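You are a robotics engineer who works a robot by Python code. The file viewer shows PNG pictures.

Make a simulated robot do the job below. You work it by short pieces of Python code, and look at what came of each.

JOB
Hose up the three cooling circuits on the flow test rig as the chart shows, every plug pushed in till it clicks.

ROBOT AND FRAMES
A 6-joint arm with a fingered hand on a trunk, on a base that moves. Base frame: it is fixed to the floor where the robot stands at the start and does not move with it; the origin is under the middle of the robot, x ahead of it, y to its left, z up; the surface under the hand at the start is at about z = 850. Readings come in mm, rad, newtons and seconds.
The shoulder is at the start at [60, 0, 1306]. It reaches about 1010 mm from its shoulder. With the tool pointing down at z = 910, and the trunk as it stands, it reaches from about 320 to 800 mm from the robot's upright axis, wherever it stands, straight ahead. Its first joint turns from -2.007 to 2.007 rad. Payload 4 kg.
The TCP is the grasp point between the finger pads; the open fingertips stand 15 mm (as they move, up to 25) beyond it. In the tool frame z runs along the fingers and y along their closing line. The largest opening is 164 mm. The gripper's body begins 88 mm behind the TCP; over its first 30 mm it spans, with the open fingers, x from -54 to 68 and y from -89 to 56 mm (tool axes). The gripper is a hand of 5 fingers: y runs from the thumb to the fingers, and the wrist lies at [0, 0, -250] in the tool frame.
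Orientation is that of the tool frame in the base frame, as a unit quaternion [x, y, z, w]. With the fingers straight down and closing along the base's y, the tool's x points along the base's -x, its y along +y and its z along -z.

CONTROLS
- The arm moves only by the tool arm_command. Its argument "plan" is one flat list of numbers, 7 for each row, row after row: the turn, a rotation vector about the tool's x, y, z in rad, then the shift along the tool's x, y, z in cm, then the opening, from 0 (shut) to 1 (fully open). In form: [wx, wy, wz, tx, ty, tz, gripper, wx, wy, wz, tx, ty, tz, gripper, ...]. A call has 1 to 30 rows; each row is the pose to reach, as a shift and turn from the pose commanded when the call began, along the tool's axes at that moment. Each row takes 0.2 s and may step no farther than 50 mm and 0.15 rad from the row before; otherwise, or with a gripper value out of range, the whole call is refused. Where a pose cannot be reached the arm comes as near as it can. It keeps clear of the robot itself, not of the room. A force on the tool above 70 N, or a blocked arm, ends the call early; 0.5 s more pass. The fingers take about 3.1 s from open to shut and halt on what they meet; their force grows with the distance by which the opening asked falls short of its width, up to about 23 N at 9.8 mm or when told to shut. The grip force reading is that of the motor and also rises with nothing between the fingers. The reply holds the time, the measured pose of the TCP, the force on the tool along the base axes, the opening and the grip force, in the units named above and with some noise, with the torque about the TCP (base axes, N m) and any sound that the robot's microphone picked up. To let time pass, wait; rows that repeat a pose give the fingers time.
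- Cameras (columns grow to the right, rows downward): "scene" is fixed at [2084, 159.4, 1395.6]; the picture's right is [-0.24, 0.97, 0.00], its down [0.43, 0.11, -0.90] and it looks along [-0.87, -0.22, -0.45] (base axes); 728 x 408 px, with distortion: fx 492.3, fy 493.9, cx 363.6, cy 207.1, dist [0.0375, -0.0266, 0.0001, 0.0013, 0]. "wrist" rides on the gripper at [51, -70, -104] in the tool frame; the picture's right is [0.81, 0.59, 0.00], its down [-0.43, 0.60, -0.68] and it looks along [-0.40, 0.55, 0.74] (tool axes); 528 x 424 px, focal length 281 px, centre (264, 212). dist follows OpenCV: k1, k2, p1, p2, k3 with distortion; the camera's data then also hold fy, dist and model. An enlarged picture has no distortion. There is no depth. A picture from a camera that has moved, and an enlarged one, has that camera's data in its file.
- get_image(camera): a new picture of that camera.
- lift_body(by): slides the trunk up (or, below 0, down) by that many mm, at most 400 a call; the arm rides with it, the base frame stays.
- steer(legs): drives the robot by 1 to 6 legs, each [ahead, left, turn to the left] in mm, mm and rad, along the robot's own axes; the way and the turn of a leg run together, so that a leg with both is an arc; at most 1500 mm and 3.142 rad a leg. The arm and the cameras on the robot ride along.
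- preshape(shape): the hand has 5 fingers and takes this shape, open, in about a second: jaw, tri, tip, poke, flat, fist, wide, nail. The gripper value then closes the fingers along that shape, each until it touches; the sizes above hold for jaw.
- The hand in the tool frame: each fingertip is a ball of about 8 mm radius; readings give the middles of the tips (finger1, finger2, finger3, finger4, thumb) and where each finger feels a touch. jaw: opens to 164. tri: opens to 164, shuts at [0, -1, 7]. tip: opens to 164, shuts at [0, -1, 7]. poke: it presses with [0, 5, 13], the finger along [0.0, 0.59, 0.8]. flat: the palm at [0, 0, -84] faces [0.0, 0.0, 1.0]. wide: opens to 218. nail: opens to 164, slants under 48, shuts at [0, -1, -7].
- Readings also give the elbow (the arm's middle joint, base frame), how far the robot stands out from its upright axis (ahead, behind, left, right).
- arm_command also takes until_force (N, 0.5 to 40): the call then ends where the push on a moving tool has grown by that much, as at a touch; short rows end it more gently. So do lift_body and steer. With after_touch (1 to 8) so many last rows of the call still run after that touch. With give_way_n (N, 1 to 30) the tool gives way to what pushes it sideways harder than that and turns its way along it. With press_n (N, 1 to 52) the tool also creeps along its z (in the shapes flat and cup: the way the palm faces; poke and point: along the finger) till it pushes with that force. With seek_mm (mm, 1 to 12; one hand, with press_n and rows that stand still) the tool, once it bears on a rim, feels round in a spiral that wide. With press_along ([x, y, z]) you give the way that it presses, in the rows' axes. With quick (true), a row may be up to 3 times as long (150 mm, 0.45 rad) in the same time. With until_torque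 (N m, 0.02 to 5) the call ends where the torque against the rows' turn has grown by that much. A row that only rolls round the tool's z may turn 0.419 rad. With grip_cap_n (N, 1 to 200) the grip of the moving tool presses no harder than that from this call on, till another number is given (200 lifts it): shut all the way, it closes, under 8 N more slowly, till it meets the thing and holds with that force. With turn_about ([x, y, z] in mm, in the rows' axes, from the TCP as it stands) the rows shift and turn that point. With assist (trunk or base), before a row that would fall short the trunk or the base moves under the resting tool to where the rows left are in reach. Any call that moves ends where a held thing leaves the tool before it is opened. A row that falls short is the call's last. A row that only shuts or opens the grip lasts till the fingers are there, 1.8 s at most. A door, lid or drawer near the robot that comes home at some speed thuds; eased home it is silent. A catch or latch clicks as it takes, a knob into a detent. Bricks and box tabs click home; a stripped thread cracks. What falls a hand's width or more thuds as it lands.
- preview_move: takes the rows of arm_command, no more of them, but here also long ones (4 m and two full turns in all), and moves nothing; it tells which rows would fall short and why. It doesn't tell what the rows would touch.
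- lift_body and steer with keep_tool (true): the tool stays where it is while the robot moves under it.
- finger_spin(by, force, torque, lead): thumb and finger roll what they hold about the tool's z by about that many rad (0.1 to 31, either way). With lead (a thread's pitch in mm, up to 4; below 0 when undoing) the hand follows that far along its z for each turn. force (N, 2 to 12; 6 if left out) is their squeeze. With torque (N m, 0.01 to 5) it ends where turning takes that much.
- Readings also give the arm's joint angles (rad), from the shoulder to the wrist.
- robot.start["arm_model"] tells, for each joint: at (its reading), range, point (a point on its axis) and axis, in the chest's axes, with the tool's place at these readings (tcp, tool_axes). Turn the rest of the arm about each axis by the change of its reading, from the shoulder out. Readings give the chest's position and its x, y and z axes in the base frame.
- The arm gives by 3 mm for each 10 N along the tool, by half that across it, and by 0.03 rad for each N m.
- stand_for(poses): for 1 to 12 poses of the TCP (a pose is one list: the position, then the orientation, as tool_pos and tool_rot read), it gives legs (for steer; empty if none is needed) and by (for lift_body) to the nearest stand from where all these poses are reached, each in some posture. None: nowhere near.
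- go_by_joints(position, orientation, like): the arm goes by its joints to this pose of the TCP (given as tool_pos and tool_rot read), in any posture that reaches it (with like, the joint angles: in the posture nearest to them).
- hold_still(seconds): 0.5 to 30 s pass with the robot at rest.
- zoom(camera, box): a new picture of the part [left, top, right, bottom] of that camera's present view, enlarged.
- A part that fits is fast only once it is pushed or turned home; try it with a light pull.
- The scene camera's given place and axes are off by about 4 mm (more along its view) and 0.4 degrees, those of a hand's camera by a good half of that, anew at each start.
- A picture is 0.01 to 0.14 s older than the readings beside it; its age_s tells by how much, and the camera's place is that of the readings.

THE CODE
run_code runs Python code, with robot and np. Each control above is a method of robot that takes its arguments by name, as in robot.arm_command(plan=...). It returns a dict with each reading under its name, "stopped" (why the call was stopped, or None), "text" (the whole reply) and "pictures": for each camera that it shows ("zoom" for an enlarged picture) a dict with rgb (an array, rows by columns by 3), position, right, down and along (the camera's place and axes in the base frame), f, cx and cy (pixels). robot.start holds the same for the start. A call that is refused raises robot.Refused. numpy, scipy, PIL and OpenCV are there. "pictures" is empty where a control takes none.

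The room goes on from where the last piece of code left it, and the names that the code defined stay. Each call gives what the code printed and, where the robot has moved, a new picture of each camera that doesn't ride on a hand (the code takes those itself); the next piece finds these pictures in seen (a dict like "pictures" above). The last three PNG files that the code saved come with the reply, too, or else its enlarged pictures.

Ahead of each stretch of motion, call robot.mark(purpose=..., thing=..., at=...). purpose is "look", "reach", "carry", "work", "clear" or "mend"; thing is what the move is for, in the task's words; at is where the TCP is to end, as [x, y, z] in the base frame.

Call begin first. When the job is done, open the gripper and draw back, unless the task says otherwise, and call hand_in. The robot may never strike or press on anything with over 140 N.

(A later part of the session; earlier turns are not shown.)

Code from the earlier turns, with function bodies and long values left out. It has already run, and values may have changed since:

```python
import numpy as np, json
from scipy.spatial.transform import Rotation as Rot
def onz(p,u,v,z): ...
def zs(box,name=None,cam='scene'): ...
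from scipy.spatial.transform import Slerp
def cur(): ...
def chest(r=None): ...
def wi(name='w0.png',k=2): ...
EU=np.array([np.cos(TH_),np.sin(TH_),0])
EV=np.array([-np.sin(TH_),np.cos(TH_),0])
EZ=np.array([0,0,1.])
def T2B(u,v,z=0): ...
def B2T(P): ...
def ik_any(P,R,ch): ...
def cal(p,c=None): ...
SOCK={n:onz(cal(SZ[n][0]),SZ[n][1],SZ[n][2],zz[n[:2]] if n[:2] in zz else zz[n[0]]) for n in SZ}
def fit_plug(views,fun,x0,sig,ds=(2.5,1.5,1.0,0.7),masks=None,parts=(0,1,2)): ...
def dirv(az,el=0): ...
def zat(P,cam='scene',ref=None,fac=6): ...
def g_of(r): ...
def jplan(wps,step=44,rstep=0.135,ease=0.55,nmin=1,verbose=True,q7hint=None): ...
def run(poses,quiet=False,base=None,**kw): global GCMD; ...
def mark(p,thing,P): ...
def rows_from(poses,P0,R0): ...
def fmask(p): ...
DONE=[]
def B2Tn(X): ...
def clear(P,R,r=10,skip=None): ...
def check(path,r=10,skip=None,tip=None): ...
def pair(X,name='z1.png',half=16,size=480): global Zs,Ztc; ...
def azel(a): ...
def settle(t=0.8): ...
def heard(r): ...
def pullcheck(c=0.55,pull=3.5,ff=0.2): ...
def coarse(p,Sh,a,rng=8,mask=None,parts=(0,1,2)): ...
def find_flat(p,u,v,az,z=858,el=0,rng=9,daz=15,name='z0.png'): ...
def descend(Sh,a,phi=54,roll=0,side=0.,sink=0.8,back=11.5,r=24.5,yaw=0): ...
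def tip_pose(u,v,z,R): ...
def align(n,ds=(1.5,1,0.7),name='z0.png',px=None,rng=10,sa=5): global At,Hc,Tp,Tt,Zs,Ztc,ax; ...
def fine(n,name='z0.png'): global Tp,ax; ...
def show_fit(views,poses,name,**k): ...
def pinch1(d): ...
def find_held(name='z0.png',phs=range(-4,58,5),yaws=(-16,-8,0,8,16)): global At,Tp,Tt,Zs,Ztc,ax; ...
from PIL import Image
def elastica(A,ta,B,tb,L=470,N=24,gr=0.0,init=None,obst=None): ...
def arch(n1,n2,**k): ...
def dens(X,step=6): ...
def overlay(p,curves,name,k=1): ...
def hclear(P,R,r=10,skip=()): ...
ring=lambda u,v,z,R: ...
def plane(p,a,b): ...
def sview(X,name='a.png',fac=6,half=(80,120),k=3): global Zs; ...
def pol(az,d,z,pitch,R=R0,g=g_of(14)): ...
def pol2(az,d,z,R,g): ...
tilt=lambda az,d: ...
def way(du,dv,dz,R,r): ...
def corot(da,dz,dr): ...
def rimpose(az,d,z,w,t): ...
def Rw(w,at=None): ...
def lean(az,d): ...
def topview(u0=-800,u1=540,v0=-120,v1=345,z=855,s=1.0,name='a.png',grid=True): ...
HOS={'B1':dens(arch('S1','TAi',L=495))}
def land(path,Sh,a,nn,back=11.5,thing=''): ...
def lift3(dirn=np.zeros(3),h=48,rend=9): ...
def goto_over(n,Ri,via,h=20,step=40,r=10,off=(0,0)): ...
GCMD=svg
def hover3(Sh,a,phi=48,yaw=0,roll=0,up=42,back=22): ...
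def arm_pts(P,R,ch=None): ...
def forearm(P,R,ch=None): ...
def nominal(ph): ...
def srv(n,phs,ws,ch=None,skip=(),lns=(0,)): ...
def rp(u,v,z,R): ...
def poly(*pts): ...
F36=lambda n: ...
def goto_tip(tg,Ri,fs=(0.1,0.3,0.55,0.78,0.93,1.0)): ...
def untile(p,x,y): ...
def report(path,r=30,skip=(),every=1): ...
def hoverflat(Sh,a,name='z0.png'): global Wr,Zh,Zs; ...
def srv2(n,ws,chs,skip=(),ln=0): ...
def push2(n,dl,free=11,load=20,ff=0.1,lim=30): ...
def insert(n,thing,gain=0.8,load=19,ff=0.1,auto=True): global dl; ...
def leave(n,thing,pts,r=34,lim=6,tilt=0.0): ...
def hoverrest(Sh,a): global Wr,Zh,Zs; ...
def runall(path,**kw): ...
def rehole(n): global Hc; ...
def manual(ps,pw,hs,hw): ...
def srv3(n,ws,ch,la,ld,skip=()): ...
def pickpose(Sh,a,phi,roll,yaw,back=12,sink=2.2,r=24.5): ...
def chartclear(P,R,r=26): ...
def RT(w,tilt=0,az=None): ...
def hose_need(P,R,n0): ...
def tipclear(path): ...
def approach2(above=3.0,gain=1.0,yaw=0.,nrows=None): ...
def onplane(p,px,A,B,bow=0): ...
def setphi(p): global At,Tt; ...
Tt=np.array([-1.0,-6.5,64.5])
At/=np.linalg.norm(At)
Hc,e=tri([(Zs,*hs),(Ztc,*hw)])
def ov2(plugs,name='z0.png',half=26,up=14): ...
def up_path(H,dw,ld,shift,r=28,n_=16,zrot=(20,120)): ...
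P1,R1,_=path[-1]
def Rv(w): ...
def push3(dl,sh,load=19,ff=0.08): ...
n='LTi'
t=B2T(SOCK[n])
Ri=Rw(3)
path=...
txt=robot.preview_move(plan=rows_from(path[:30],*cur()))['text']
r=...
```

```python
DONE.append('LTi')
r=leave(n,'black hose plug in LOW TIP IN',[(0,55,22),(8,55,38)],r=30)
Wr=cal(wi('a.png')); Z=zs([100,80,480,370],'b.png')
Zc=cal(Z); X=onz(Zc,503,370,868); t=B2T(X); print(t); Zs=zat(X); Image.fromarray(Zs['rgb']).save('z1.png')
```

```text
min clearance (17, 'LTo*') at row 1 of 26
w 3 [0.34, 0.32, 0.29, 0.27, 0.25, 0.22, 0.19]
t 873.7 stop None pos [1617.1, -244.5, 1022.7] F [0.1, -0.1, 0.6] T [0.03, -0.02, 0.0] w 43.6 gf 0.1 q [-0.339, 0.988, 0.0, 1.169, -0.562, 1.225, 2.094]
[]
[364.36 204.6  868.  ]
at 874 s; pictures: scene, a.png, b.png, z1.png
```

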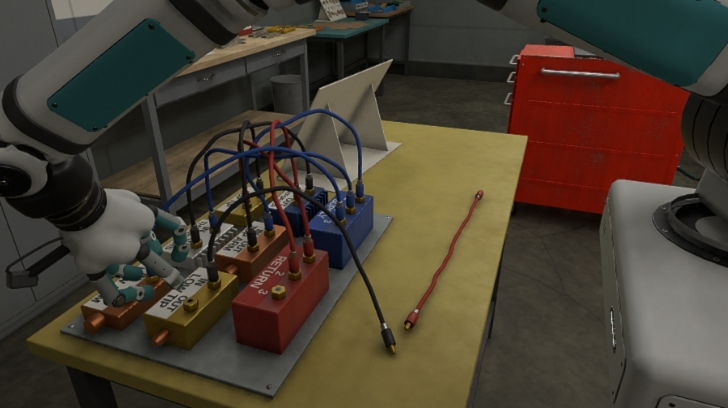

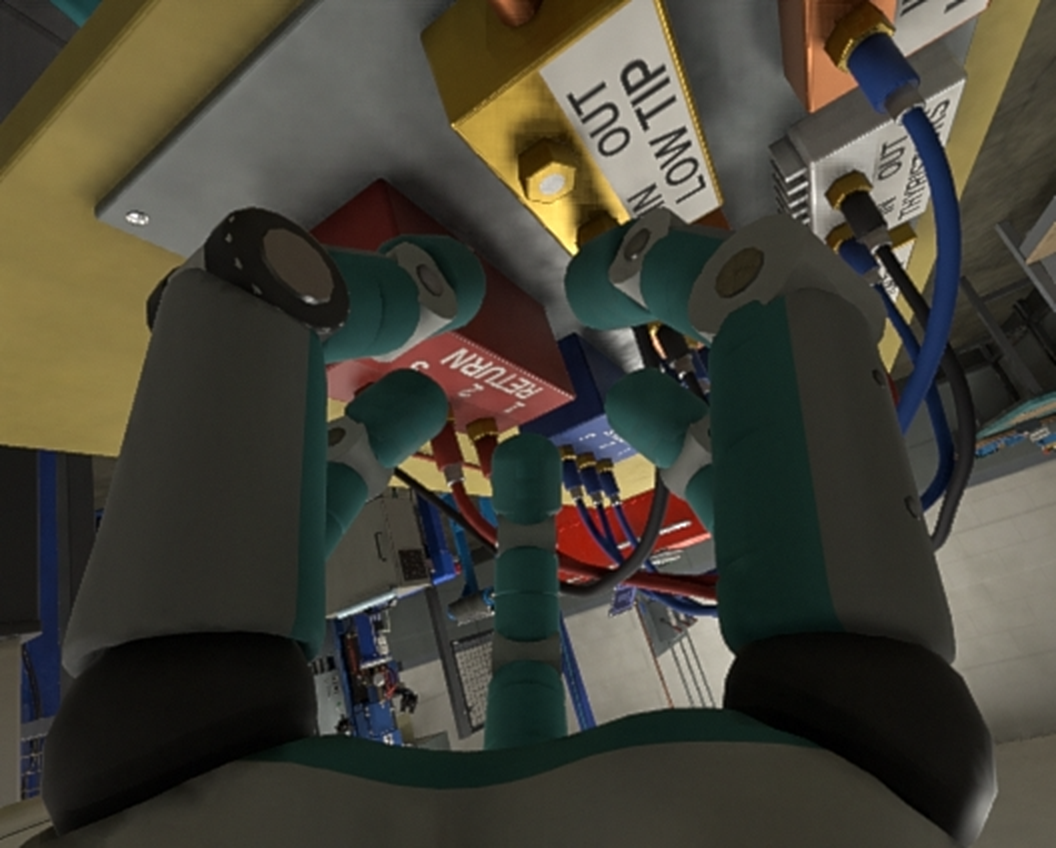

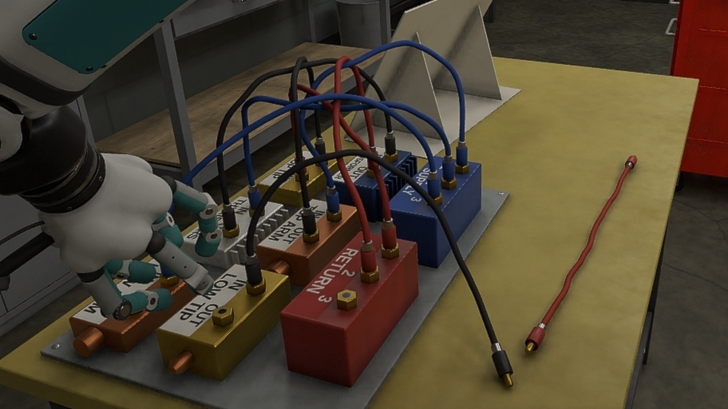

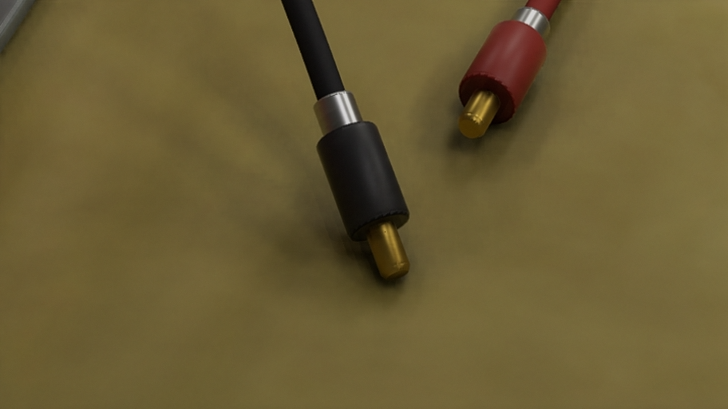

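```python
Tn=onz(Zs,396,272,853.5); print('nose',B2T(Tn).round(1)); out=[]
for z in np.arange(865,892,1.0):
    S_=onz(Zs,347,138,z); out.append((abs(np.linalg.norm(Tn-S_)-39),z,B2T(S_).round(1),np.round(azel(Tn-S_)),round(np.linalg.norm(Tn-S_),1)))
for o in out[::2]: print(o[1:])
fun=lambda x,i:(T2B(x[0],x[1],853.5)-39*dirv(x[2],x[3]),dirv(x[2],x[3])); t=B2T(Tn)
for az0,el0 in ((60,-35),(80,-45)):
    x,e,E=fit_plug([Zs],fun,[t[0],t[1],az0,el0],np.array([3,3,15,15]),masks=[fmask(Zs)],ds=(2,1.2,0.8)); print(x.round(1),coarse(Zs,*fun(x,0),0.1,fmask(Zs))[1])
Sh,a=fun(x,0); show_fit([Zs],[(Sh,a)],'z0.png'); print(B2T(Sh))
```

```text
nose [368.9 214.4 853.5]
(np.float64(865.0), array([337.8, 191. , 865. ]), array([ 37., -16.]), np.float64(40.6))
(np.float64(867.0), array([340. , 191.7, 867. ]), array([ 38., -20.]), np.float64(39.2))
(np.float64(869.0), array([342.3, 192.4, 869. ]), array([ 40., -24.]), np.float64(37.9))
(np.float64(871.0), array([344.5, 193. , 871. ]), array([ 41., -28.]), np.float64(36.9))
(np.float64(873.0), array([346.7, 193.7, 873. ]), array([ 43., -33.]), np.float64(36.1))
(np.float64(875.0), array([348.9, 194.4, 875. ]), array([ 45., -37.]), np.float64(35.6))
(np.float64(877.0), array([351.1, 195. , 877. ]), array([ 47., -42.]), np.float64(35.3))
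(np.float64(879.0), array([353.3, 195.7, 879. ]), array([ 50., -46.]), np.float64(35.3))
(np.float64(881.0), array([355.5, 196.4, 881. ]), array([ 53., -51.]), np.float64(35.5))
(np.float64(883.0), array([357.8, 197. , 883. ]), array([ 57., -55.]), np.float64(36.0))
(np.float64(885.0), array([360. , 197.7, 885. ]), array([ 62., -59.]), np.float64(36.8))
(np.float64(887.0), array([362.2, 198.4, 887. ]), array([ 67., -63.]), np.float64(37.8))
(np.float64(889.0), array([364.4, 199. , 889. ]), array([ 74., -66.]), np.float64(39.0))
(np.float64(891.0), array([366.6, 199.7, 891. ]), array([ 81., -68.]), np.float64(40.4))
[367.7 214.2  55.3 -28. ] 0.966911792755127
[369.9 216.   70.9 -36.1] 0.8300632238388062
[359.6  186.21 876.47]
at 874 s; pictures: z0.png
```

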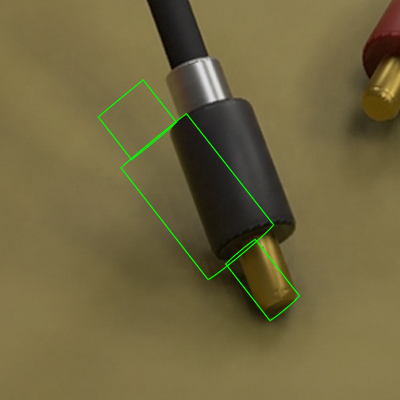

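```python
for az0,el0 in ((38,-20),(42,-28)):
    x,e,E=fit_plug([Zs],fun,[t[0]+1,t[1]+0.5,az0,el0],np.array([3,3,8,8]),masks=[fmask(Zs)],ds=(2,1.2,0.8)); print(x.round(1),coarse(Zs,*fun(x,0),0.1,fmask(Zs))[1])
Sh,a=fun(x,0); show_fit([Zs],[(Sh,a)],'z0.png'); print(B2T(Sh))
# the hose between the plug and LOW TIP IN, from the fixed and the hand camera
for q in [(490,330),(470,285),(450,240),(428,200),(395,168),(350,153),(305,163),(268,195),(250,235)]:
    print(q,[B2T(onz(Zc,*q,z)).round()[:2].tolist() for z in (900,950,1000,1050,1080)])
```

```text
[369.7 214.6  40.  -25.9] 2.363729953765869
[369.7 214.6  40.  -25.7] 2.356123924255371
[342.72 192.02 870.4 ]
(490, 330) [[343.0, 182.0], [402.0, 201.0], [461.0, 220.0], [519.0, 238.0], [555.0, 250.0]]
(470, 285) [[272.0, 133.0], [338.0, 156.0], [404.0, 180.0], [470.0, 204.0], [509.0, 218.0]]
(450, 240) [[185.0, 73.0], [259.0, 103.0], [334.0, 132.0], [409.0, 162.0], [454.0, 180.0]]
(428, 200) [[92.0, 1.0], [176.0, 38.0], [260.0, 76.0], [345.0, 113.0], [395.0, 135.0]]
(395, 168) [[11.0, -91.0], [104.0, -44.0], [196.0, 2.0], [288.0, 48.0], [344.0, 76.0]]
(350, 153) [[-15.0, -187.0], [80.0, -131.0], [175.0, -75.0], [270.0, -19.0], [327.0, 15.0]]
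(305, 163) [[46.0, -237.0], [135.0, -176.0], [223.0, -115.0], [312.0, -53.0], [366.0, -17.0]]
(268, 195) [[161.0, -229.0], [238.0, -169.0], [316.0, -108.0], [393.0, -48.0], [439.0, -12.0]]
(250, 235) [[267.0, -185.0], [333.0, -129.0], [400.0, -73.0], [466.0, -17.0], [506.0, 16.0]]
at 874 s; pictures: z0.png
```

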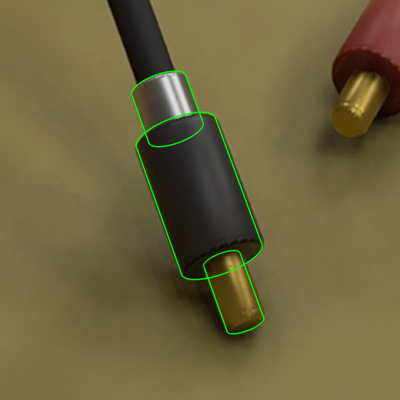

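```python
HOS['K3']=poly(F36('LTi'),(368,-85,1010),(345,-40,1065),(320,10,1075),(300,45,1055),(275,78,1010),(275,105,960),(290,140,915),(325,177,883))
Ph,Rp=hover3(Sh,a,47,0,0)
P0,R0=cur(); sl=Slerp([0,1],Rot.concatenate([R0,Rp]))
path=jplan([(T2B(495,40,1055),sl(0.3),g_of(31)),(T2B(430,175,1020),sl(0.7),g_of(31)),(T2B(350,190,965),sl(0.97),g_of(31)),(Ph,Rp,g_of(31))],step=42); check(path); report(path)
hc=[min(min(v) for v in hclear(P,R,31).values()) for P,R,g in path]; txt=robot.preview_move(plan=rows_from(path[:30],*cur()))['text']; print(hc,txt[:60],B2T(Ph))
if min(hc[:-3])>18 and min(hc)>3 and txt.startswith('every'):
    mark('reach','second plug of the black hose',Ph)
    r=run(path); print(heard(r)); Sh0,a0=Sh.copy(),a.copy(); Sh,a=hoverrest(Sh,a)
```

```text
rows 13 joint margins [1.62 0.66 0.33 2.31 0.21 0.92] q end [0.29 0.62 0.   2.12 0.26 0.68 0.33]
min clearance (62, 'table') at row 13 of 13
{'B1': (182, 322), 'B2': (190, 289), 'Rd1': (79, 172), 'Rd2': (73, 147), 'K2': (244, 370), 'K1': (216, 301), 'B3': (143, 251), 'K3': (27, 140)} forearm {'B1': 178, 'B2': 186, 'Rd1': 137, 'Rd2': 112, 'K2': 309, 'K1': 233, 'B3': 150, 'K3': 99, 'chart': 464}
[98, 103, 108, 113, 121, 116, 110, 108, 91, 71, 49, 34, 27] every row is in reach
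fingertips at the last pose, as now be [347.01 195.62 935.21]
t 876.7 stop None pos [1492.0, 53.6, 934.0] F [-0.1, 0.2, -0.3] T [0.01, 0.03, -0.01] w 44.9 gf 0.0 q [0.291, 0.62, 0.0, 2.128, 0.262, 0.67, 0.332]
[]
rest fits [(1.82, [340.5, 188.7, 41.8, -30.4, 0.1]), (1.82, [340.3, 188.7, 41.5, -29.8, 0.1]), (1.81, [340.1, 188.7, 41.4, -29.1, 0.1])]
wrist only [340.51 188.72 872.2 ] [ 42. -30.] with scene [338.31 188.99 866.  ] [ 39. -19.] 37.3
at 877 s; pictures: scene, a.png, z0.png
```

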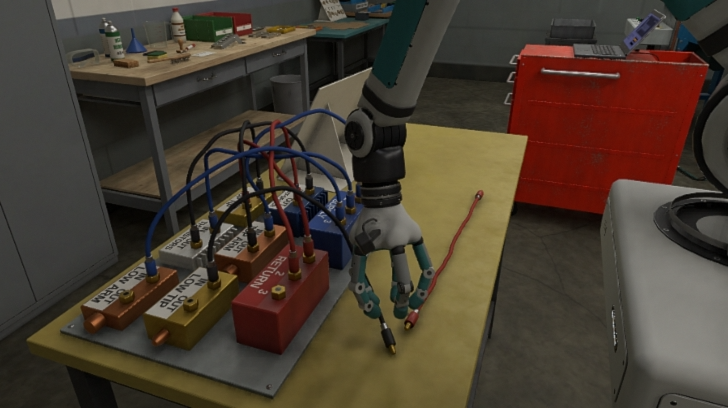

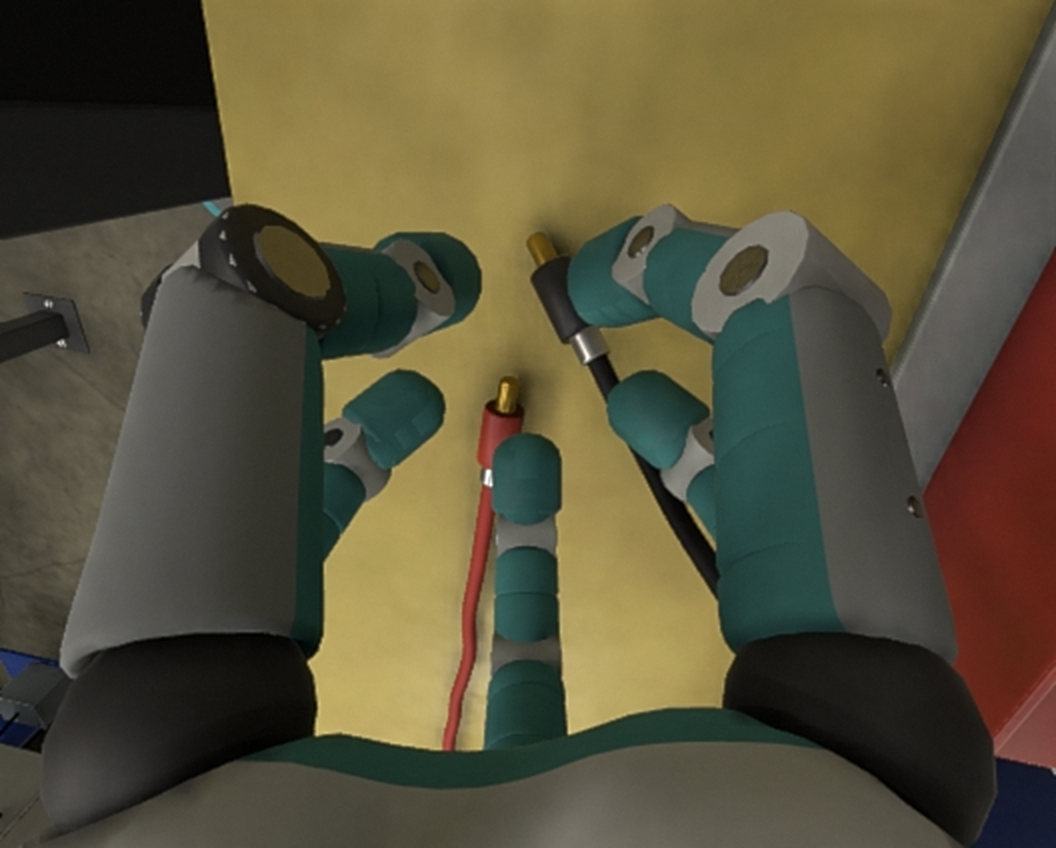

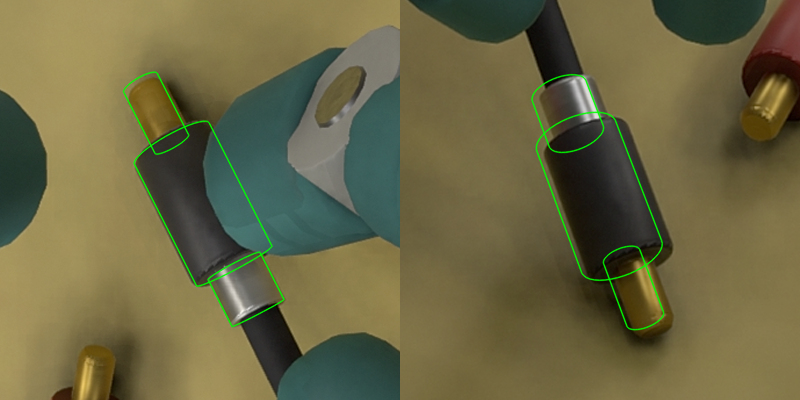

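```python
Sh=T2B(339.8,188.8,870.3); a=dirv(41,-26)
path,nn=descend(Sh,a,phi=48,sink=2.0,back=13.5); check(path)
r=land(path,Sh,a,nn,13.5,'second plug of the black hose')
```

```text
min clearance (15, 'table') at row 5 of 6
t 878.8 stop None pos [1491.0, 46.3, 887.6] F [-0.1, 0.7, -0.6] T [-0.03, 0.0, -0.02] w 33.6 gf 0.0 q [0.276, 0.742, 0.0, 2.084, 0.271, 0.569, 0.307]
[[22.7, -7.6, 6.0], [13.7, 19.1, 7.4], [-14.2, 20.3, 6.6], [-23.1, -8.5, 6.0], [-0.3, -23.3, 5.0]] None []
tips z 875.4 875.9 ahead -0.4 side 1.0 down 0.8
at 879 s; pictures: scene, z1.png
```

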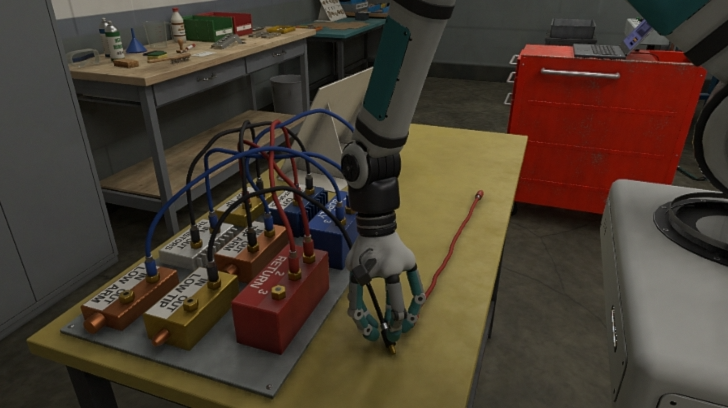

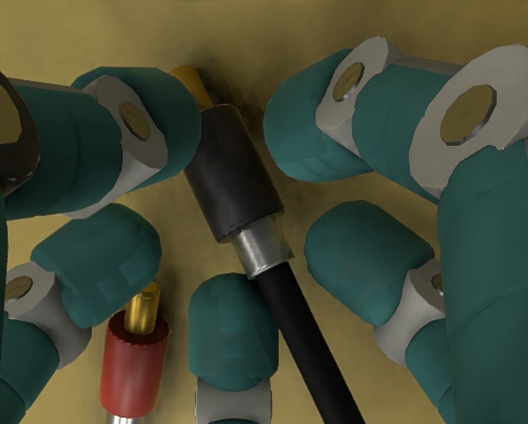

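```python
r=pinch1(nn*3.2-a*1.5)
mark('carry','second plug of the black hose',cur()[0]+55*(EZ+dirv(-10)*0.4))
r=lift3(dirv(-10)*0.4,h=55,rend=9); settle(2.8); find_held(); print(Tt,At)
```

```text
t 879.9 stop None pos [1488.7, 44.7, 883.7] F [0.6, 0.1, -0.2] T [-0.02, -0.01, -0.01] w 20.5 gf 1.4 q [0.279, 0.754, 0.0, 2.072, 0.269, 0.569, 0.304]
[[15.3, -5.3, 5.8], [11.2, 14.5, 5.8], [-11.0, 14.7, 6.9], [-17.2, -6.7, 5.4], [-0.3, -18.1, 5.6]] None
t 882.1 stop None pos [1510.9, 35.9, 938.9] F [-0.3, -0.7, -0.6] T [-0.02, -0.01, 0.01] w 0.1 gf 2.8 q [0.225, 0.604, 0.0, 2.122, 0.257, 0.66, 0.382]
[[9.0, -1.7, 10.6], [7.6, 11.9, 11.2], [-11.7, 13.0, 8.2], [-7.8, -0.7, 11.3], [0.4, -10.1, 9.7]] None
coarse 6 0 2.86 e 0.6
tip [371.38 195.   875.79] axis(uvz) [ 0.24  0.2  -0.95] res 0.22 [108, 39] | tool: shoulder [-3.13  7.47 25.25] axis [ 0.01 -0.04  1.  ] phi 2.1
spacing 19.6 behind shoulder 15.7 axis outside pinch by -4.4 side -1.2
[-2.73  6.07 64.22] [ 0.01 -0.04  1.  ]
at 885 s; pictures: scene, z0.png
```

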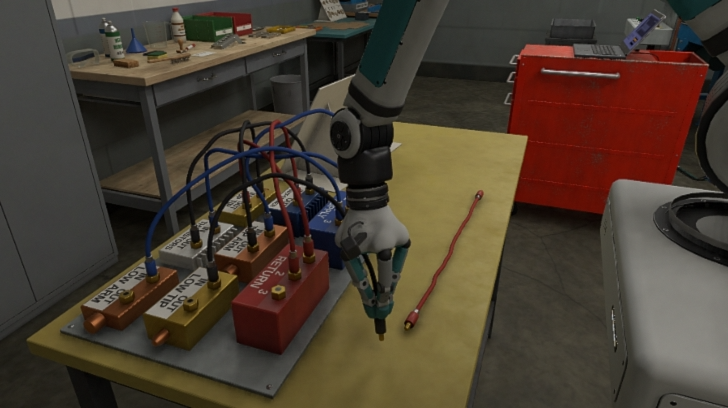

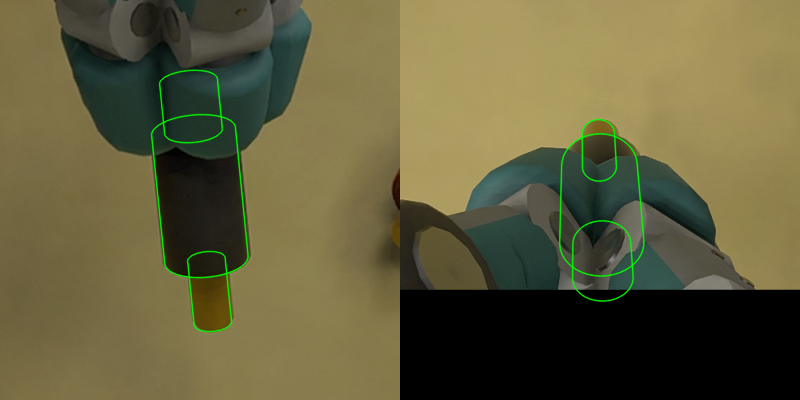

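```python
HOS.pop('K3',None); n='LAo'; t=B2T(SOCK[n]); srv3(n,(-25,-10,5),chest(),90,5)
Ri=lean(90,5.3)*Rw(-8)
wps=[tip_pose(445,150,985,RT(48,8,40)),tip_pose(503,20,1035,RT(30,6,0)),tip_pose(520,-115,1025,RT(2,8,-50)),tip_pose(462,-212,975,RT(-8,8,-85)),tip_pose(t[0],t[1],t[2]+20,Ri)]
path=jplan(wps,step=38); check(path); report(path); print(tipclear(path),[hose_need(P,R,'LTi') for P,R,g in path])
P1=path[-1][0]; print(robot.preview_move(plan=rows_from(path+[(P1-z*EZ-3*EV,Ri,GCMD) for z in (17,30,50)],*cur()))['text'][:300])
```

```text
LAo w -25 -9.0 (25, 'LAi*') [{}, {'B3': (22, 145)}] {} cam [ 489. -304. 1064.]
LAo w -10 -9.0 (30, 'LAi*') [{}, {}] {} cam [ 511. -287. 1063.]
LAo w 5 -9.0 (33, 'LAi*') [{}, {'B3': (27, 157)}] {} cam [ 527. -265. 1061.]
Traceback (most recent call last):
  File "code347", line 4, in <module>
    path=jplan(wps,step=38); check(path); report(path); print(tipclear(path),[hose_need(P,R,'LTi') for P,R,g in path])
  File "code20", line 15, in jplan
    if not cand: raise RuntimeError('no IK '+str(B2T(P)))
                 ^^^^^^^^^^^^^^^^^^^^^^^^^^^^^^^^^^^^^^^^
RuntimeError: no IK [ 442.8  -226.79  981.58]
at 885 s; pictures: none, as the robot has not moved
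```

```python
P0,R0=cur(); PV=Tt-52*At
for w in (-8,12,30):
    for be in (4,5,6,7):
        R=lean(90,be)*Rw(w); Pa=SOCK[n]+20*EZ-R.apply(Tt); Pf=SOCK[n]+(52-13)*EZ+1.5*EV-R.apply(PV)
        txt=robot.preview_move(plan=rows_from([(Pa+150*EZ+200*EV,R,GCMD),(Pa,R,GCMD),(Pf+4*EZ,R,GCMD),(Pf-8*EZ,R,GCMD),(Pf-16*EZ-1.5*EV,R,GCMD)],P0,R0))['text'].split('\n')[0][:95]
        print(w,be,txt)
```

```text
-8 4 would fall short: row 2, 3, 4, 5 (row 2: joint 5 at its end (1 is at the shoulder); short by 14
-8 5 would fall short: row 2, 3, 4, 5 (row 2: joint 5 at its end (1 is at the shoulder); short by 8.
-8 6 would fall short: row 3, 4, 5 (row 3: the arm is stretched; short by 29.0 mm and 0.0 rad; no cl
-8 7 would fall short: row 3, 5 (row 3: the arm is stretched; short by 10.0 mm and 0.0 rad; no clear
12 4 would fall short: row 2, 3, 4, 5 (row 2: the arm is stretched; short by 8.0 mm and 0.0 rad; no 
12 5 would fall short: row 3, 4, 5 (row 3: the arm is stretched; short by 29.0 mm and 0.0 rad; no cl
12 6 would fall short: row 5 (row 5: the arm is stretched; short by 9.0 mm and 0.0 rad; the last pos
12 7 every row is in reach
30 4 would fall short: row 3, 4, 5 (row 3: the arm is stretched; short by 19.0 mm and 0.0 rad; no cl
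30 5 would fall short: row 4, 5 (row 4: the arm is stretched; short by 5.0 mm and 0.0 rad; the last 
30 6 every row is in reach
30 7 every row is in reach
at 888 s; pictures: scene
```

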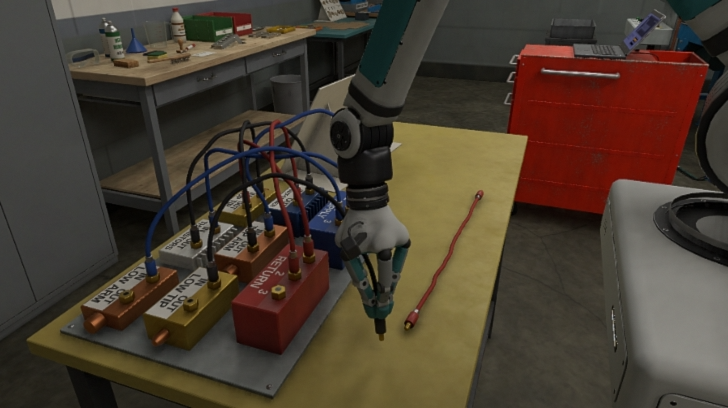

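```python
Ri=lean(90,6.6)*Rw(20)
wps=[tip_pose(445,150,985,RT(48,8,40)),tip_pose(503,20,1035,RT(30,6,0)),tip_pose(520,-115,1025,RT(12,8,-50)),tip_pose(462,-212,975,RT(14,9,-85)),tip_pose(t[0],t[1],t[2]+20,Ri)]
path=jplan(wps,step=38); check(path); report(path); print(tipclear(path),[hose_need(P,R,'LTi') for P,R,g in path])
txt=robot.preview_move(plan=rows_from(path,*cur()))['text']; print(txt[:200])
if txt.startswith('every'):
    mark('carry','second plug of the black hose to LOW ARM OUT',path[-1][0])
    r=run(path); print(heard(r),r['fingertips']); settle(0.8)
    d=align(n); Z=zs([20,80,400,370],'b.png')
```

```text
rows 19 joint margins [1.74 0.63 0.41 2.62 0.25 1.53] q end [-0.07  1.34  0.    0.52 -0.05  1.16  1.28]
min clearance (52, 'LAi*') at row 19 of 19
{'B1': (201, 336), 'B2': (185, 305), 'Rd1': (89, 184), 'Rd2': (66, 153), 'K2': (133, 269), 'K1': (166, 290), 'B3': (31, 176)} forearm {'B1': 197, 'B2': 206, 'Rd1': 145, 'Rd2': 117, 'K2': 241, 'K1': 230, 'B3': 162, 'chart': 485}
[148, 131, 117, 118, 137, 141, 138, 143, 153, 168, 185, 194, 175, 148, 118, 88, 65, 53, 49] [(279, 50), (266, 45), (255, 39), (252, 32), (264, 27), (256, 25), (240, 23), (227, 19), (217, 14), (208, 9), (199, 3), (191, -5), (186, -18), (177, -33), (166, -48), (156, -62), (148, -73), (141, -81), (139, -83)]
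every row is in reach
fingertips at the last pose, as now bent (base frame): [[1551.0, -383.0, 974.0], [1540.0, -383.0, 973.0], [1535.0, -366.0, 975.0], [1546.0, -368.0, 972.0], [1556.0, -374.0, 974.0
t 894.9 stop None pos [1546.9, -373.8, 984.7] F [0.1, -0.3, -0.8] T [0.0, 0.01, -0.01] w 0.1 gf 8.8 q [-0.065, 1.311, 0.0, 0.567, -0.044, 1.143, 1.283]
[] [[7.2, -0.6, 10.3], [6.2, 8.8, 11.1], [-13.0, 9.3, 7.9], [-8.5, -0.3, 10.9], [-0.7, -7.2, 9.9]]
coarse 3.06 (0, 0) 0.11
tip [ 433.29 -230.2   920.45] axis(uvz) [ 0.02 -0.12 -0.99] res 0.14 [86, 30] | tool: shoulder [-2.94  8.24 25.62] axis [ 0.02 -0.05  1.  ] phi 3.0
spacing 19.5 behind shoulder 16.1 axis outside pinch by 0.0 side 0.1
hole [ 434.01 -229.21  896.68] vs map [-0.97 -1.01 -0.82] e 0.11 r,score [(5.24, 0.41), (5.19, 0.46)] | hole-tip [  0.73   0.99 -23.77] tilt 7.0
at 898 s; pictures: scene, z0.png, b.png
```

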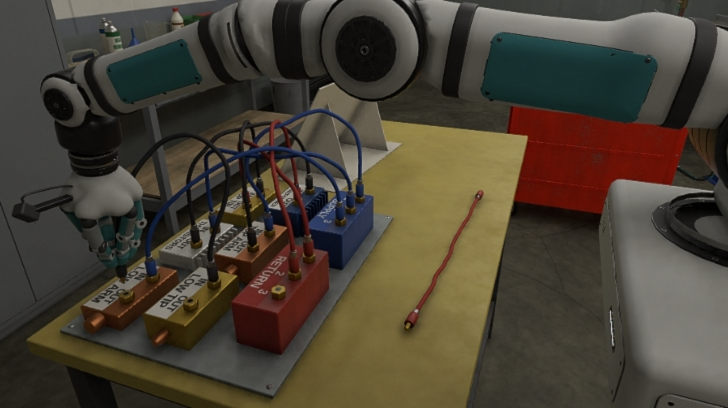

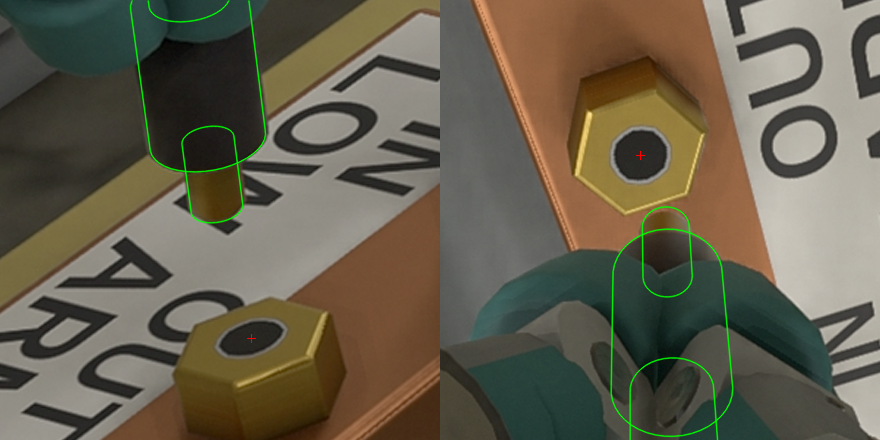

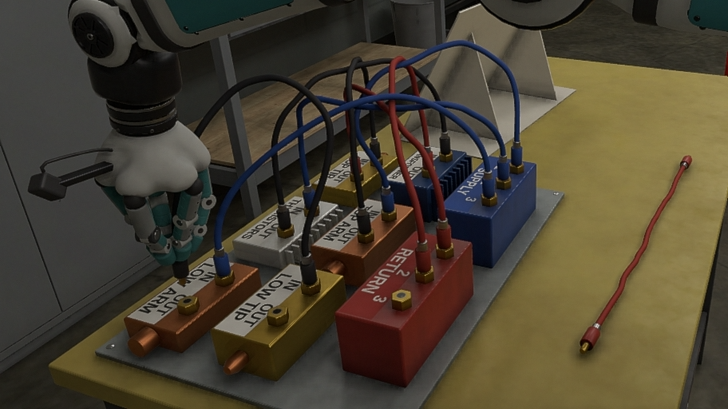

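```python
pa=approach2(3.0,0.03,0); mark('carry','second plug of the black hose to LOW ARM OUT',pa[-1][0])
r=run(pa); settle(0.7); pair(Hc+5*EZ,name='b.png'); dl=fine(n)
```

```text
t 898.8 stop None pos [1550.4, -372.6, 963.6] F [0.8, -0.8, -0.3] T [0.02, 0.02, 0.0] w 0.1 gf 7.2 q [-0.068, 1.342, 0.0, 0.562, -0.045, 1.115, 1.288]
tip [ 436.22 -227.48  897.44] axis(uvz) [ 0.08 -0.01 -1.  ] res 0.16 [60, 16] | tool: shoulder [ 0.66 10.85 27.79] axis [-0.06 -0.14  0.99] phi 8.2
hole-tip [-2.21 -1.73 -0.76]
at 900 s; pictures: scene, b.png, z0.png
```

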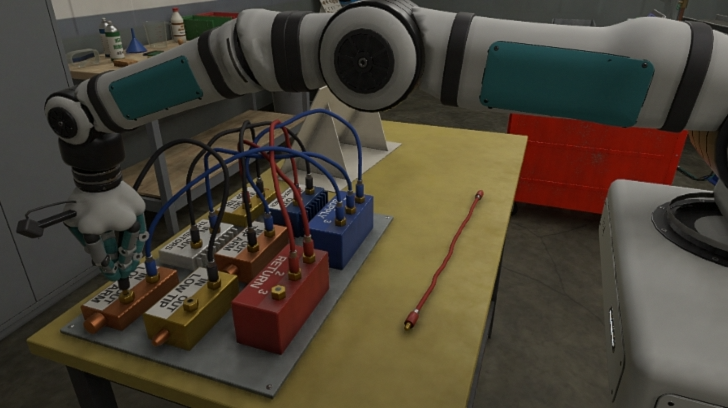

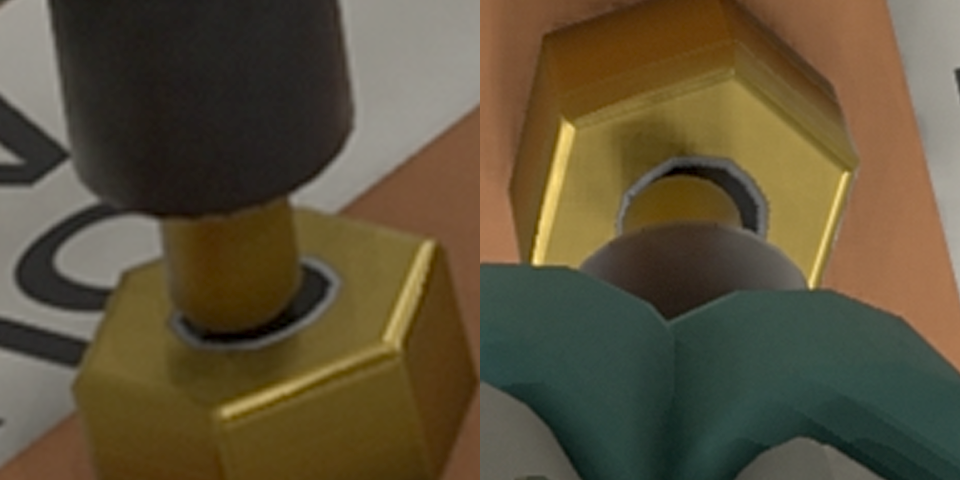

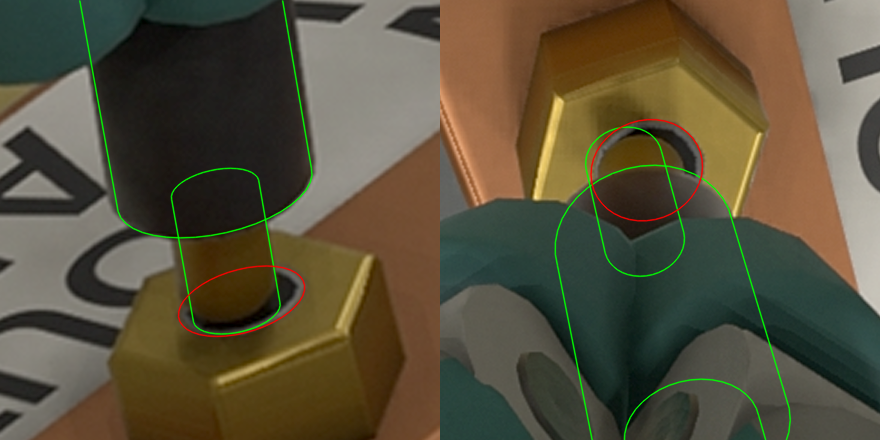

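```python
dl=manual((229,305),(637-440,172),(242,301),(647-440,170))
P0,R0=cur(); X=Hc-dl; PV=Tt-52*At; piv=P0+R0.apply(PV); lean_now=(B2T(piv)-B2T(X)); ln2=-52*np.array([R0.apply(At)@EU,R0.apply(At)@EV]); print('pinch-tip',lean_now.round(1),ln2.round(1))
sh=-(ln2[0]*EU+ln2[1]*EV)*0.7
first,rows=push3(dl,sh); print(sh,robot.preview_move(plan=rows_from(first+rows,P0,R0))['text'][:250])
```

```text
hole-tip [-1.5  -0.76 -1.33] [0.5317381143035251, 0.5317381143036585]
pinch-tip [-1.2  7.4 52.8] [-1.   6.2]
[ 0.28 -4.39 -0.  ] every row is in reach
fingertips at the last pose, as now bent (base frame): [[1550.0, -385.0, 924.0], [1540.0, -387.0, 923.0], [1535.0, -368.0, 925.0], [1545.0, -371.0, 921.0], [1555.0, -377.0, 924.0]]
at 902 s; pictures: scene
```

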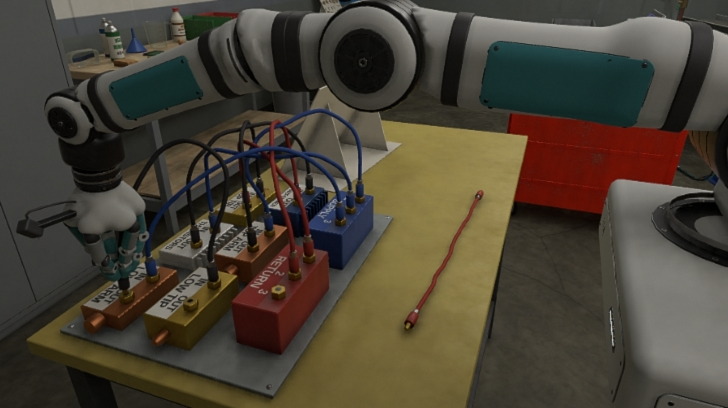

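```python
first,rows=push3(dl*np.array([0.85,0.85,1.3]),sh,load=20)
mark('work','second plug of the black hose in LOW ARM OUT',rows[3][0]-8*EZ)
r=run(first+rows[:4],until_force=12); print(heard(r),cur()[0]-P0)
if not r['stopped'] or 'left the tool' in r['stopped']:
    r=run(rows[4:],base=(rows[3][0],R0),until_force=28,give_way_n=3); print(heard(r),cur()[0]-P0,r['fingertips'])
pair(Hc+8*EZ,half=28)
```

```text
t 904.1 stop None pos [1548.8, -378.7, 955.1] F [-0.6, 1.0, 2.9] T [0.06, 0.02, -0.03] w 0.1 gf 8.1 q [-0.066, 1.426, 0.0, 0.428, -0.047, 1.169, 1.285]
[] [-0.49 -6.18 -7.93]
t 905.9 stop None pos [1547.9, -379.8, 943.4] F [-0.2, 0.8, 19.3] T [0.1, 0.19, 0.02] w 0.1 gf 8.0 q [-0.068, 1.454, 0.0, 0.403, -0.052, 1.157, 1.286]
['heard: snap'] [ -1.39  -7.28 -19.63] [[7.7, -2.2, 11.1], [5.8, 8.0, 11.7], [-11.9, 9.5, 8.2], [-7.4, -0.2, 9.8], [-0.1, -8.5, 10.3]]
at 906 s; pictures: scene, z1.png
```

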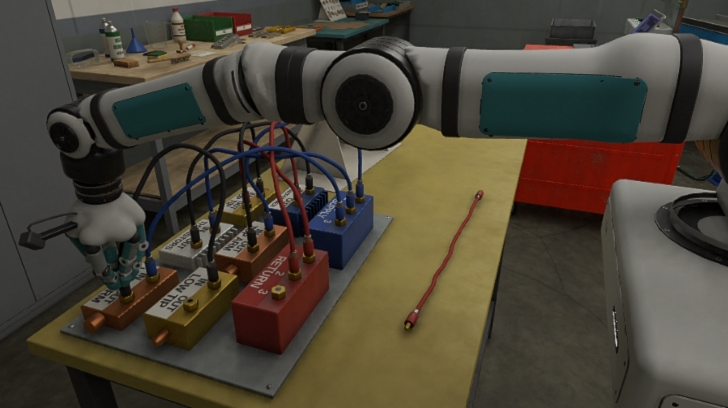

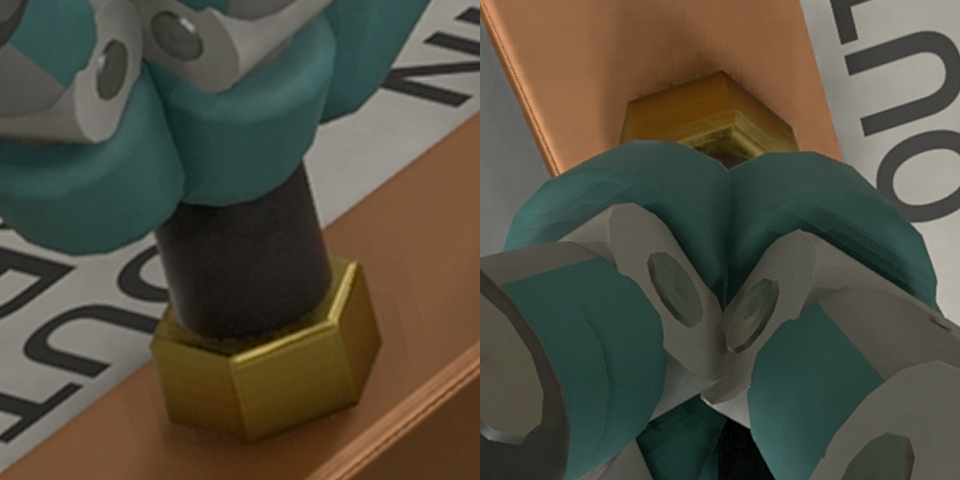

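```python
mark('work','second plug of the black hose in LOW ARM OUT',cur()[0]+5*EZ)
r=pullcheck(c=0.8,pull=5); pair(Hc+8*EZ,half=28)
if r['force'][2]<-2 and not heard(r):
    DONE.append('LAo')
    r=leave(n,'second plug of the black hose in LOW ARM OUT',[(0,65,8),(5,55,30)],r=31)
    Wr=cal(wi('a.png')); Z=zs([20,80,400,370],'b.png')
```

```text
t 907.8 stop None pos [1547.4, -380.7, 948.7] F [0.5, 2.5, -3.3] T [0.06, -0.03, 0.03] w 0.1 gf 7.7 q [-0.065, 1.473, 0.0, 0.347, -0.044, 1.206, 1.281]
moved [-0.5 -0.9  5.3] []
min clearance (22, 'LAi*') at row 1 of 26
w 20 [0.21, 0.27, 0.31, 0.33, 0.35, 0.36, 0.37]
t 914.8 stop None pos [1662.9, -345.4, 988.8] F [0.0, -0.3, -0.1] T [0.02, -0.01, -0.04] w 45.2 gf 0.1 q [-0.222, 1.157, 0.0, 0.846, -0.07, 1.026, 1.457]
[]
at 915 s; pictures: scene, z1.png, a.png, b.png
```

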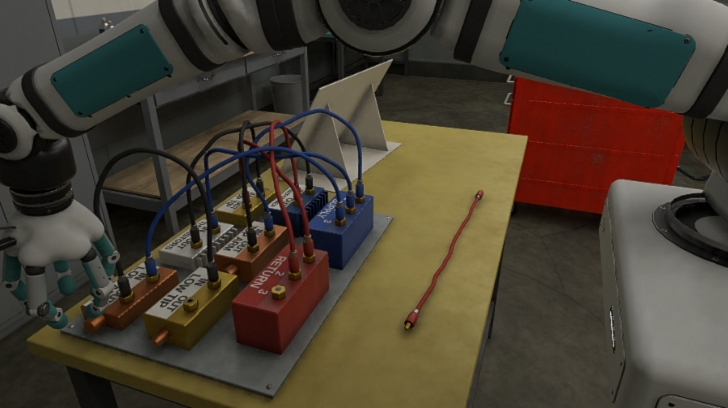

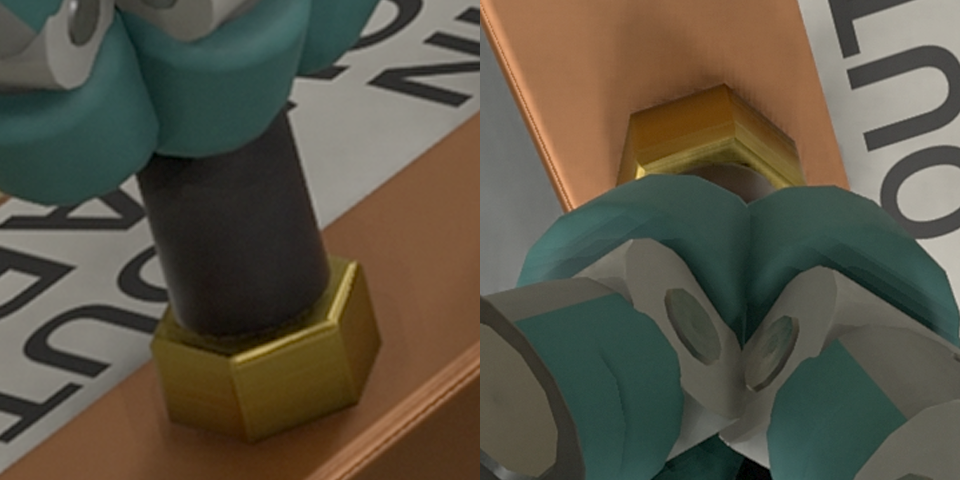

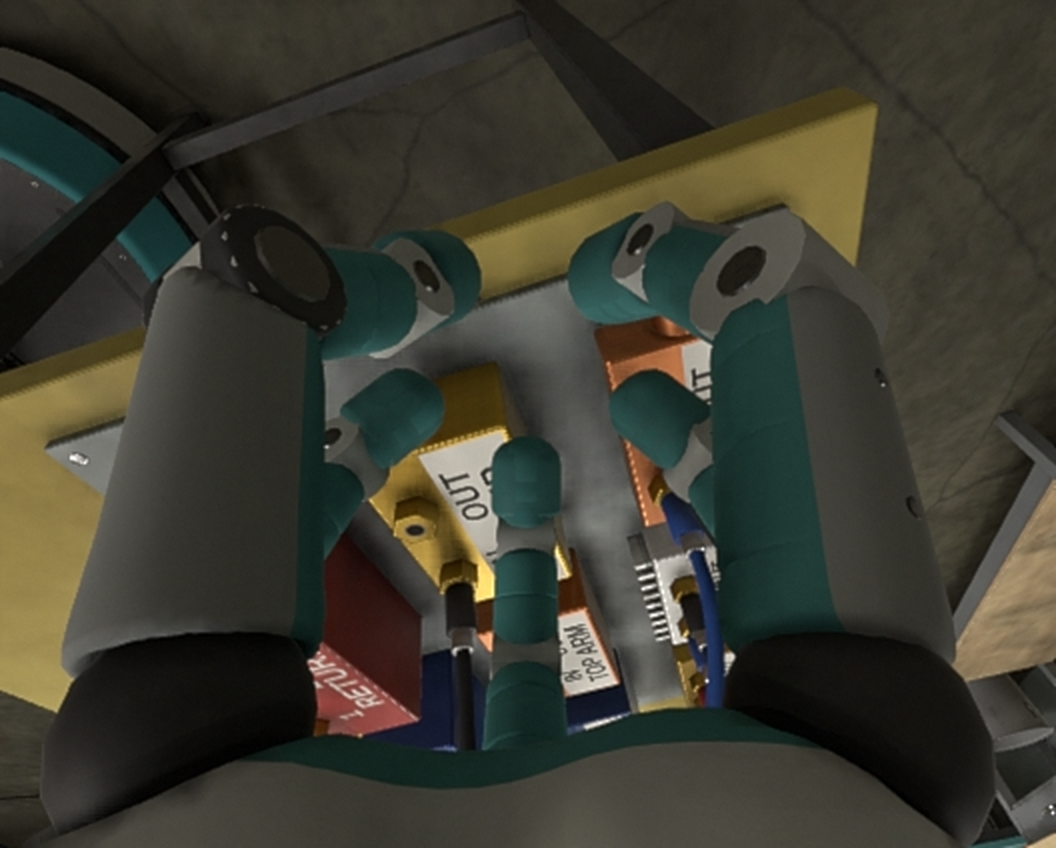

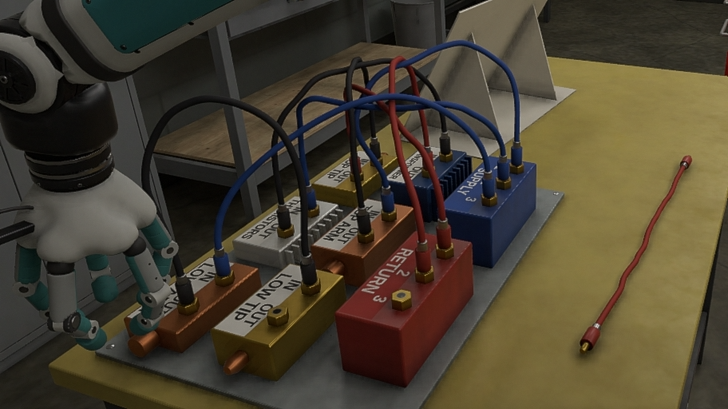

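```python
Zc=cal(Z)
pxs=[(303,205),(295,155),(262,115),(215,99),(175,110),(148,150),(146,190),(165,240)]
pts=[F36('LTi')]+[onplane(Zc,q,SOCK['LTi'],SOCK['LAo'],0) for q in pxs]+[F36('LAo')]
print(round(np.linalg.norm(np.diff(pts,axis=0),axis=1).sum()),B2Tn(np.array(pts)).round().astype(int).tolist()); HOS['K3']=dens(np.array(pts))
Zs=zat(T2B(285,220,858)); x=find_flat(Zs,272,221,-3); Sh,a=T2B(x[0],x[1],858),dirv(x[2])
for p_ in (15,30):
    setphi(p_); srv3('LTo',(-10,0,10,20,30),chest(),90,0)
setphi(6); srv3('R3',(60,75,90,105,120),chest(),90,0)
Ph,Rp=hover3(Sh,a,54,0,0)
P0,R0=cur(); sl=Slerp([0,1],Rot.concatenate([R0,Rp]))
path=jplan([(T2B(550,-50,1040),sl(0.12),g_of(31)),(T2B(470,140,1045),sl(0.45),g_of(32)),(T2B(300,215,990),sl(0.92),g_of(32)),(Ph,Rp,g_of(32))],step=44); check(path); report(path)
print(robot.preview_move(plan=rows_from(path[:30],*cur()))['text'][:100])
```

```text
488 [[375, -98, 954], [372, -92, 1019], [372, -92, 1080], [384, -117, 1126], [402, -156, 1145], [419, -194, 1134], [435, -227, 1091], [440, -239, 1044], [438, -234, 981], [435, -228, 934]]
plug shoulder u,v,az,z,el [276.   221.45  -4.51 858.     0.01] res 0.17 [113]
LTo w -10 0.37 (36, 'LTi*') [{}, {}] {} cam [ 537. -172. 1053.]
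LTo w 0 0.45 (39, 'LTi*') [{}, {}] {} cam [ 548. -153. 1053.]
LTo w 10 0.52 (36, 'LTi*') [{'K3': (29, 127)}, {'K3': (29, 130)}] {} cam [ 556. -132. 1053.]
LTo w 20 0.6 (33, 'LTi*') [{'K3': (23, 138)}, {'K3': (24, 148)}] {} cam [ 560. -111. 1053.]
LTo w 30 0.67 (30, 'LTi*') [{'K3': (18, 144)}, {'K3': (18, 152)}] {} cam [ 561.  -89. 1053.]
LTo w -10 0.18 (30, 'LT') [{}, {}] {} cam [ 559. -175. 1017.]
LTo w 0 0.31 (31, 'LT') [{}, {}] {} cam [ 570. -153. 1017.]
LTo w 10 0.44 (30, 'LT') [{}, {}] {} cam [ 578. -129. 1017.]
LTo w 20 0.56 (30, 'LT') [{}, {}] {} cam [ 581. -103. 1017.]
LTo w 30 0.69 (30, 'LT') [{}, {}] {} cam [ 580.  -78. 1017.]
R3 w 60 0.61 (19, 'R2*') [{}, {'Rd2': (16, 159)}] {} cam [ 492.   93. 1101.]
R3 w 75 0.6 (22, 'R2*') [{}, {'Rd2': (21, 154)}] {} cam [ 475.  116. 1101.]
R3 w 90 0.6 (17, 'R2*') [{}, {'Rd2': (20, 147)}] {} cam [ 452.  133. 1101.]
R3 w 105 0.6 (12, 'R2*') [{'Rd2': (27, 160)}, {'Rd2': (12, 137)}] {} cam [ 425.  144. 1101.]
R3 w 120 0.62 (9, 'R2*') [{'Rd2': (21, 149)}, {'Rd2': (1, 127)}] {} cam [ 397.  148. 1101.]
rows 17 joint margins [1.21 0.62 0.34 2.23 0.41 1.55] q end [0.75 0.79 0.   2.01 0.63 0.88 0.34]
min clearance (37, 'table') at row 17 of 17
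{'B1': (150, 200), 'B2': (159, 167), 'Rd1': (98, 128), 'Rd2': (76, 133), 'K2': (243, 329), 'K1': (226, 247), 'B3': (138, 141), 'K3': (68, 182)} forearm {'B1': 146, 'B2': 170, 'Rd1': 221, 'Rd2': 189, 'K2': 305, 'K1': 295, 'B3': 178, 'K3': 128, 'chart': 391}
every row is in reach
fingertips at the last pose, as now bent (base frame): [[1413.0, 53.0, 917.0],
at 915 s; pictures: scene, z0.png
```

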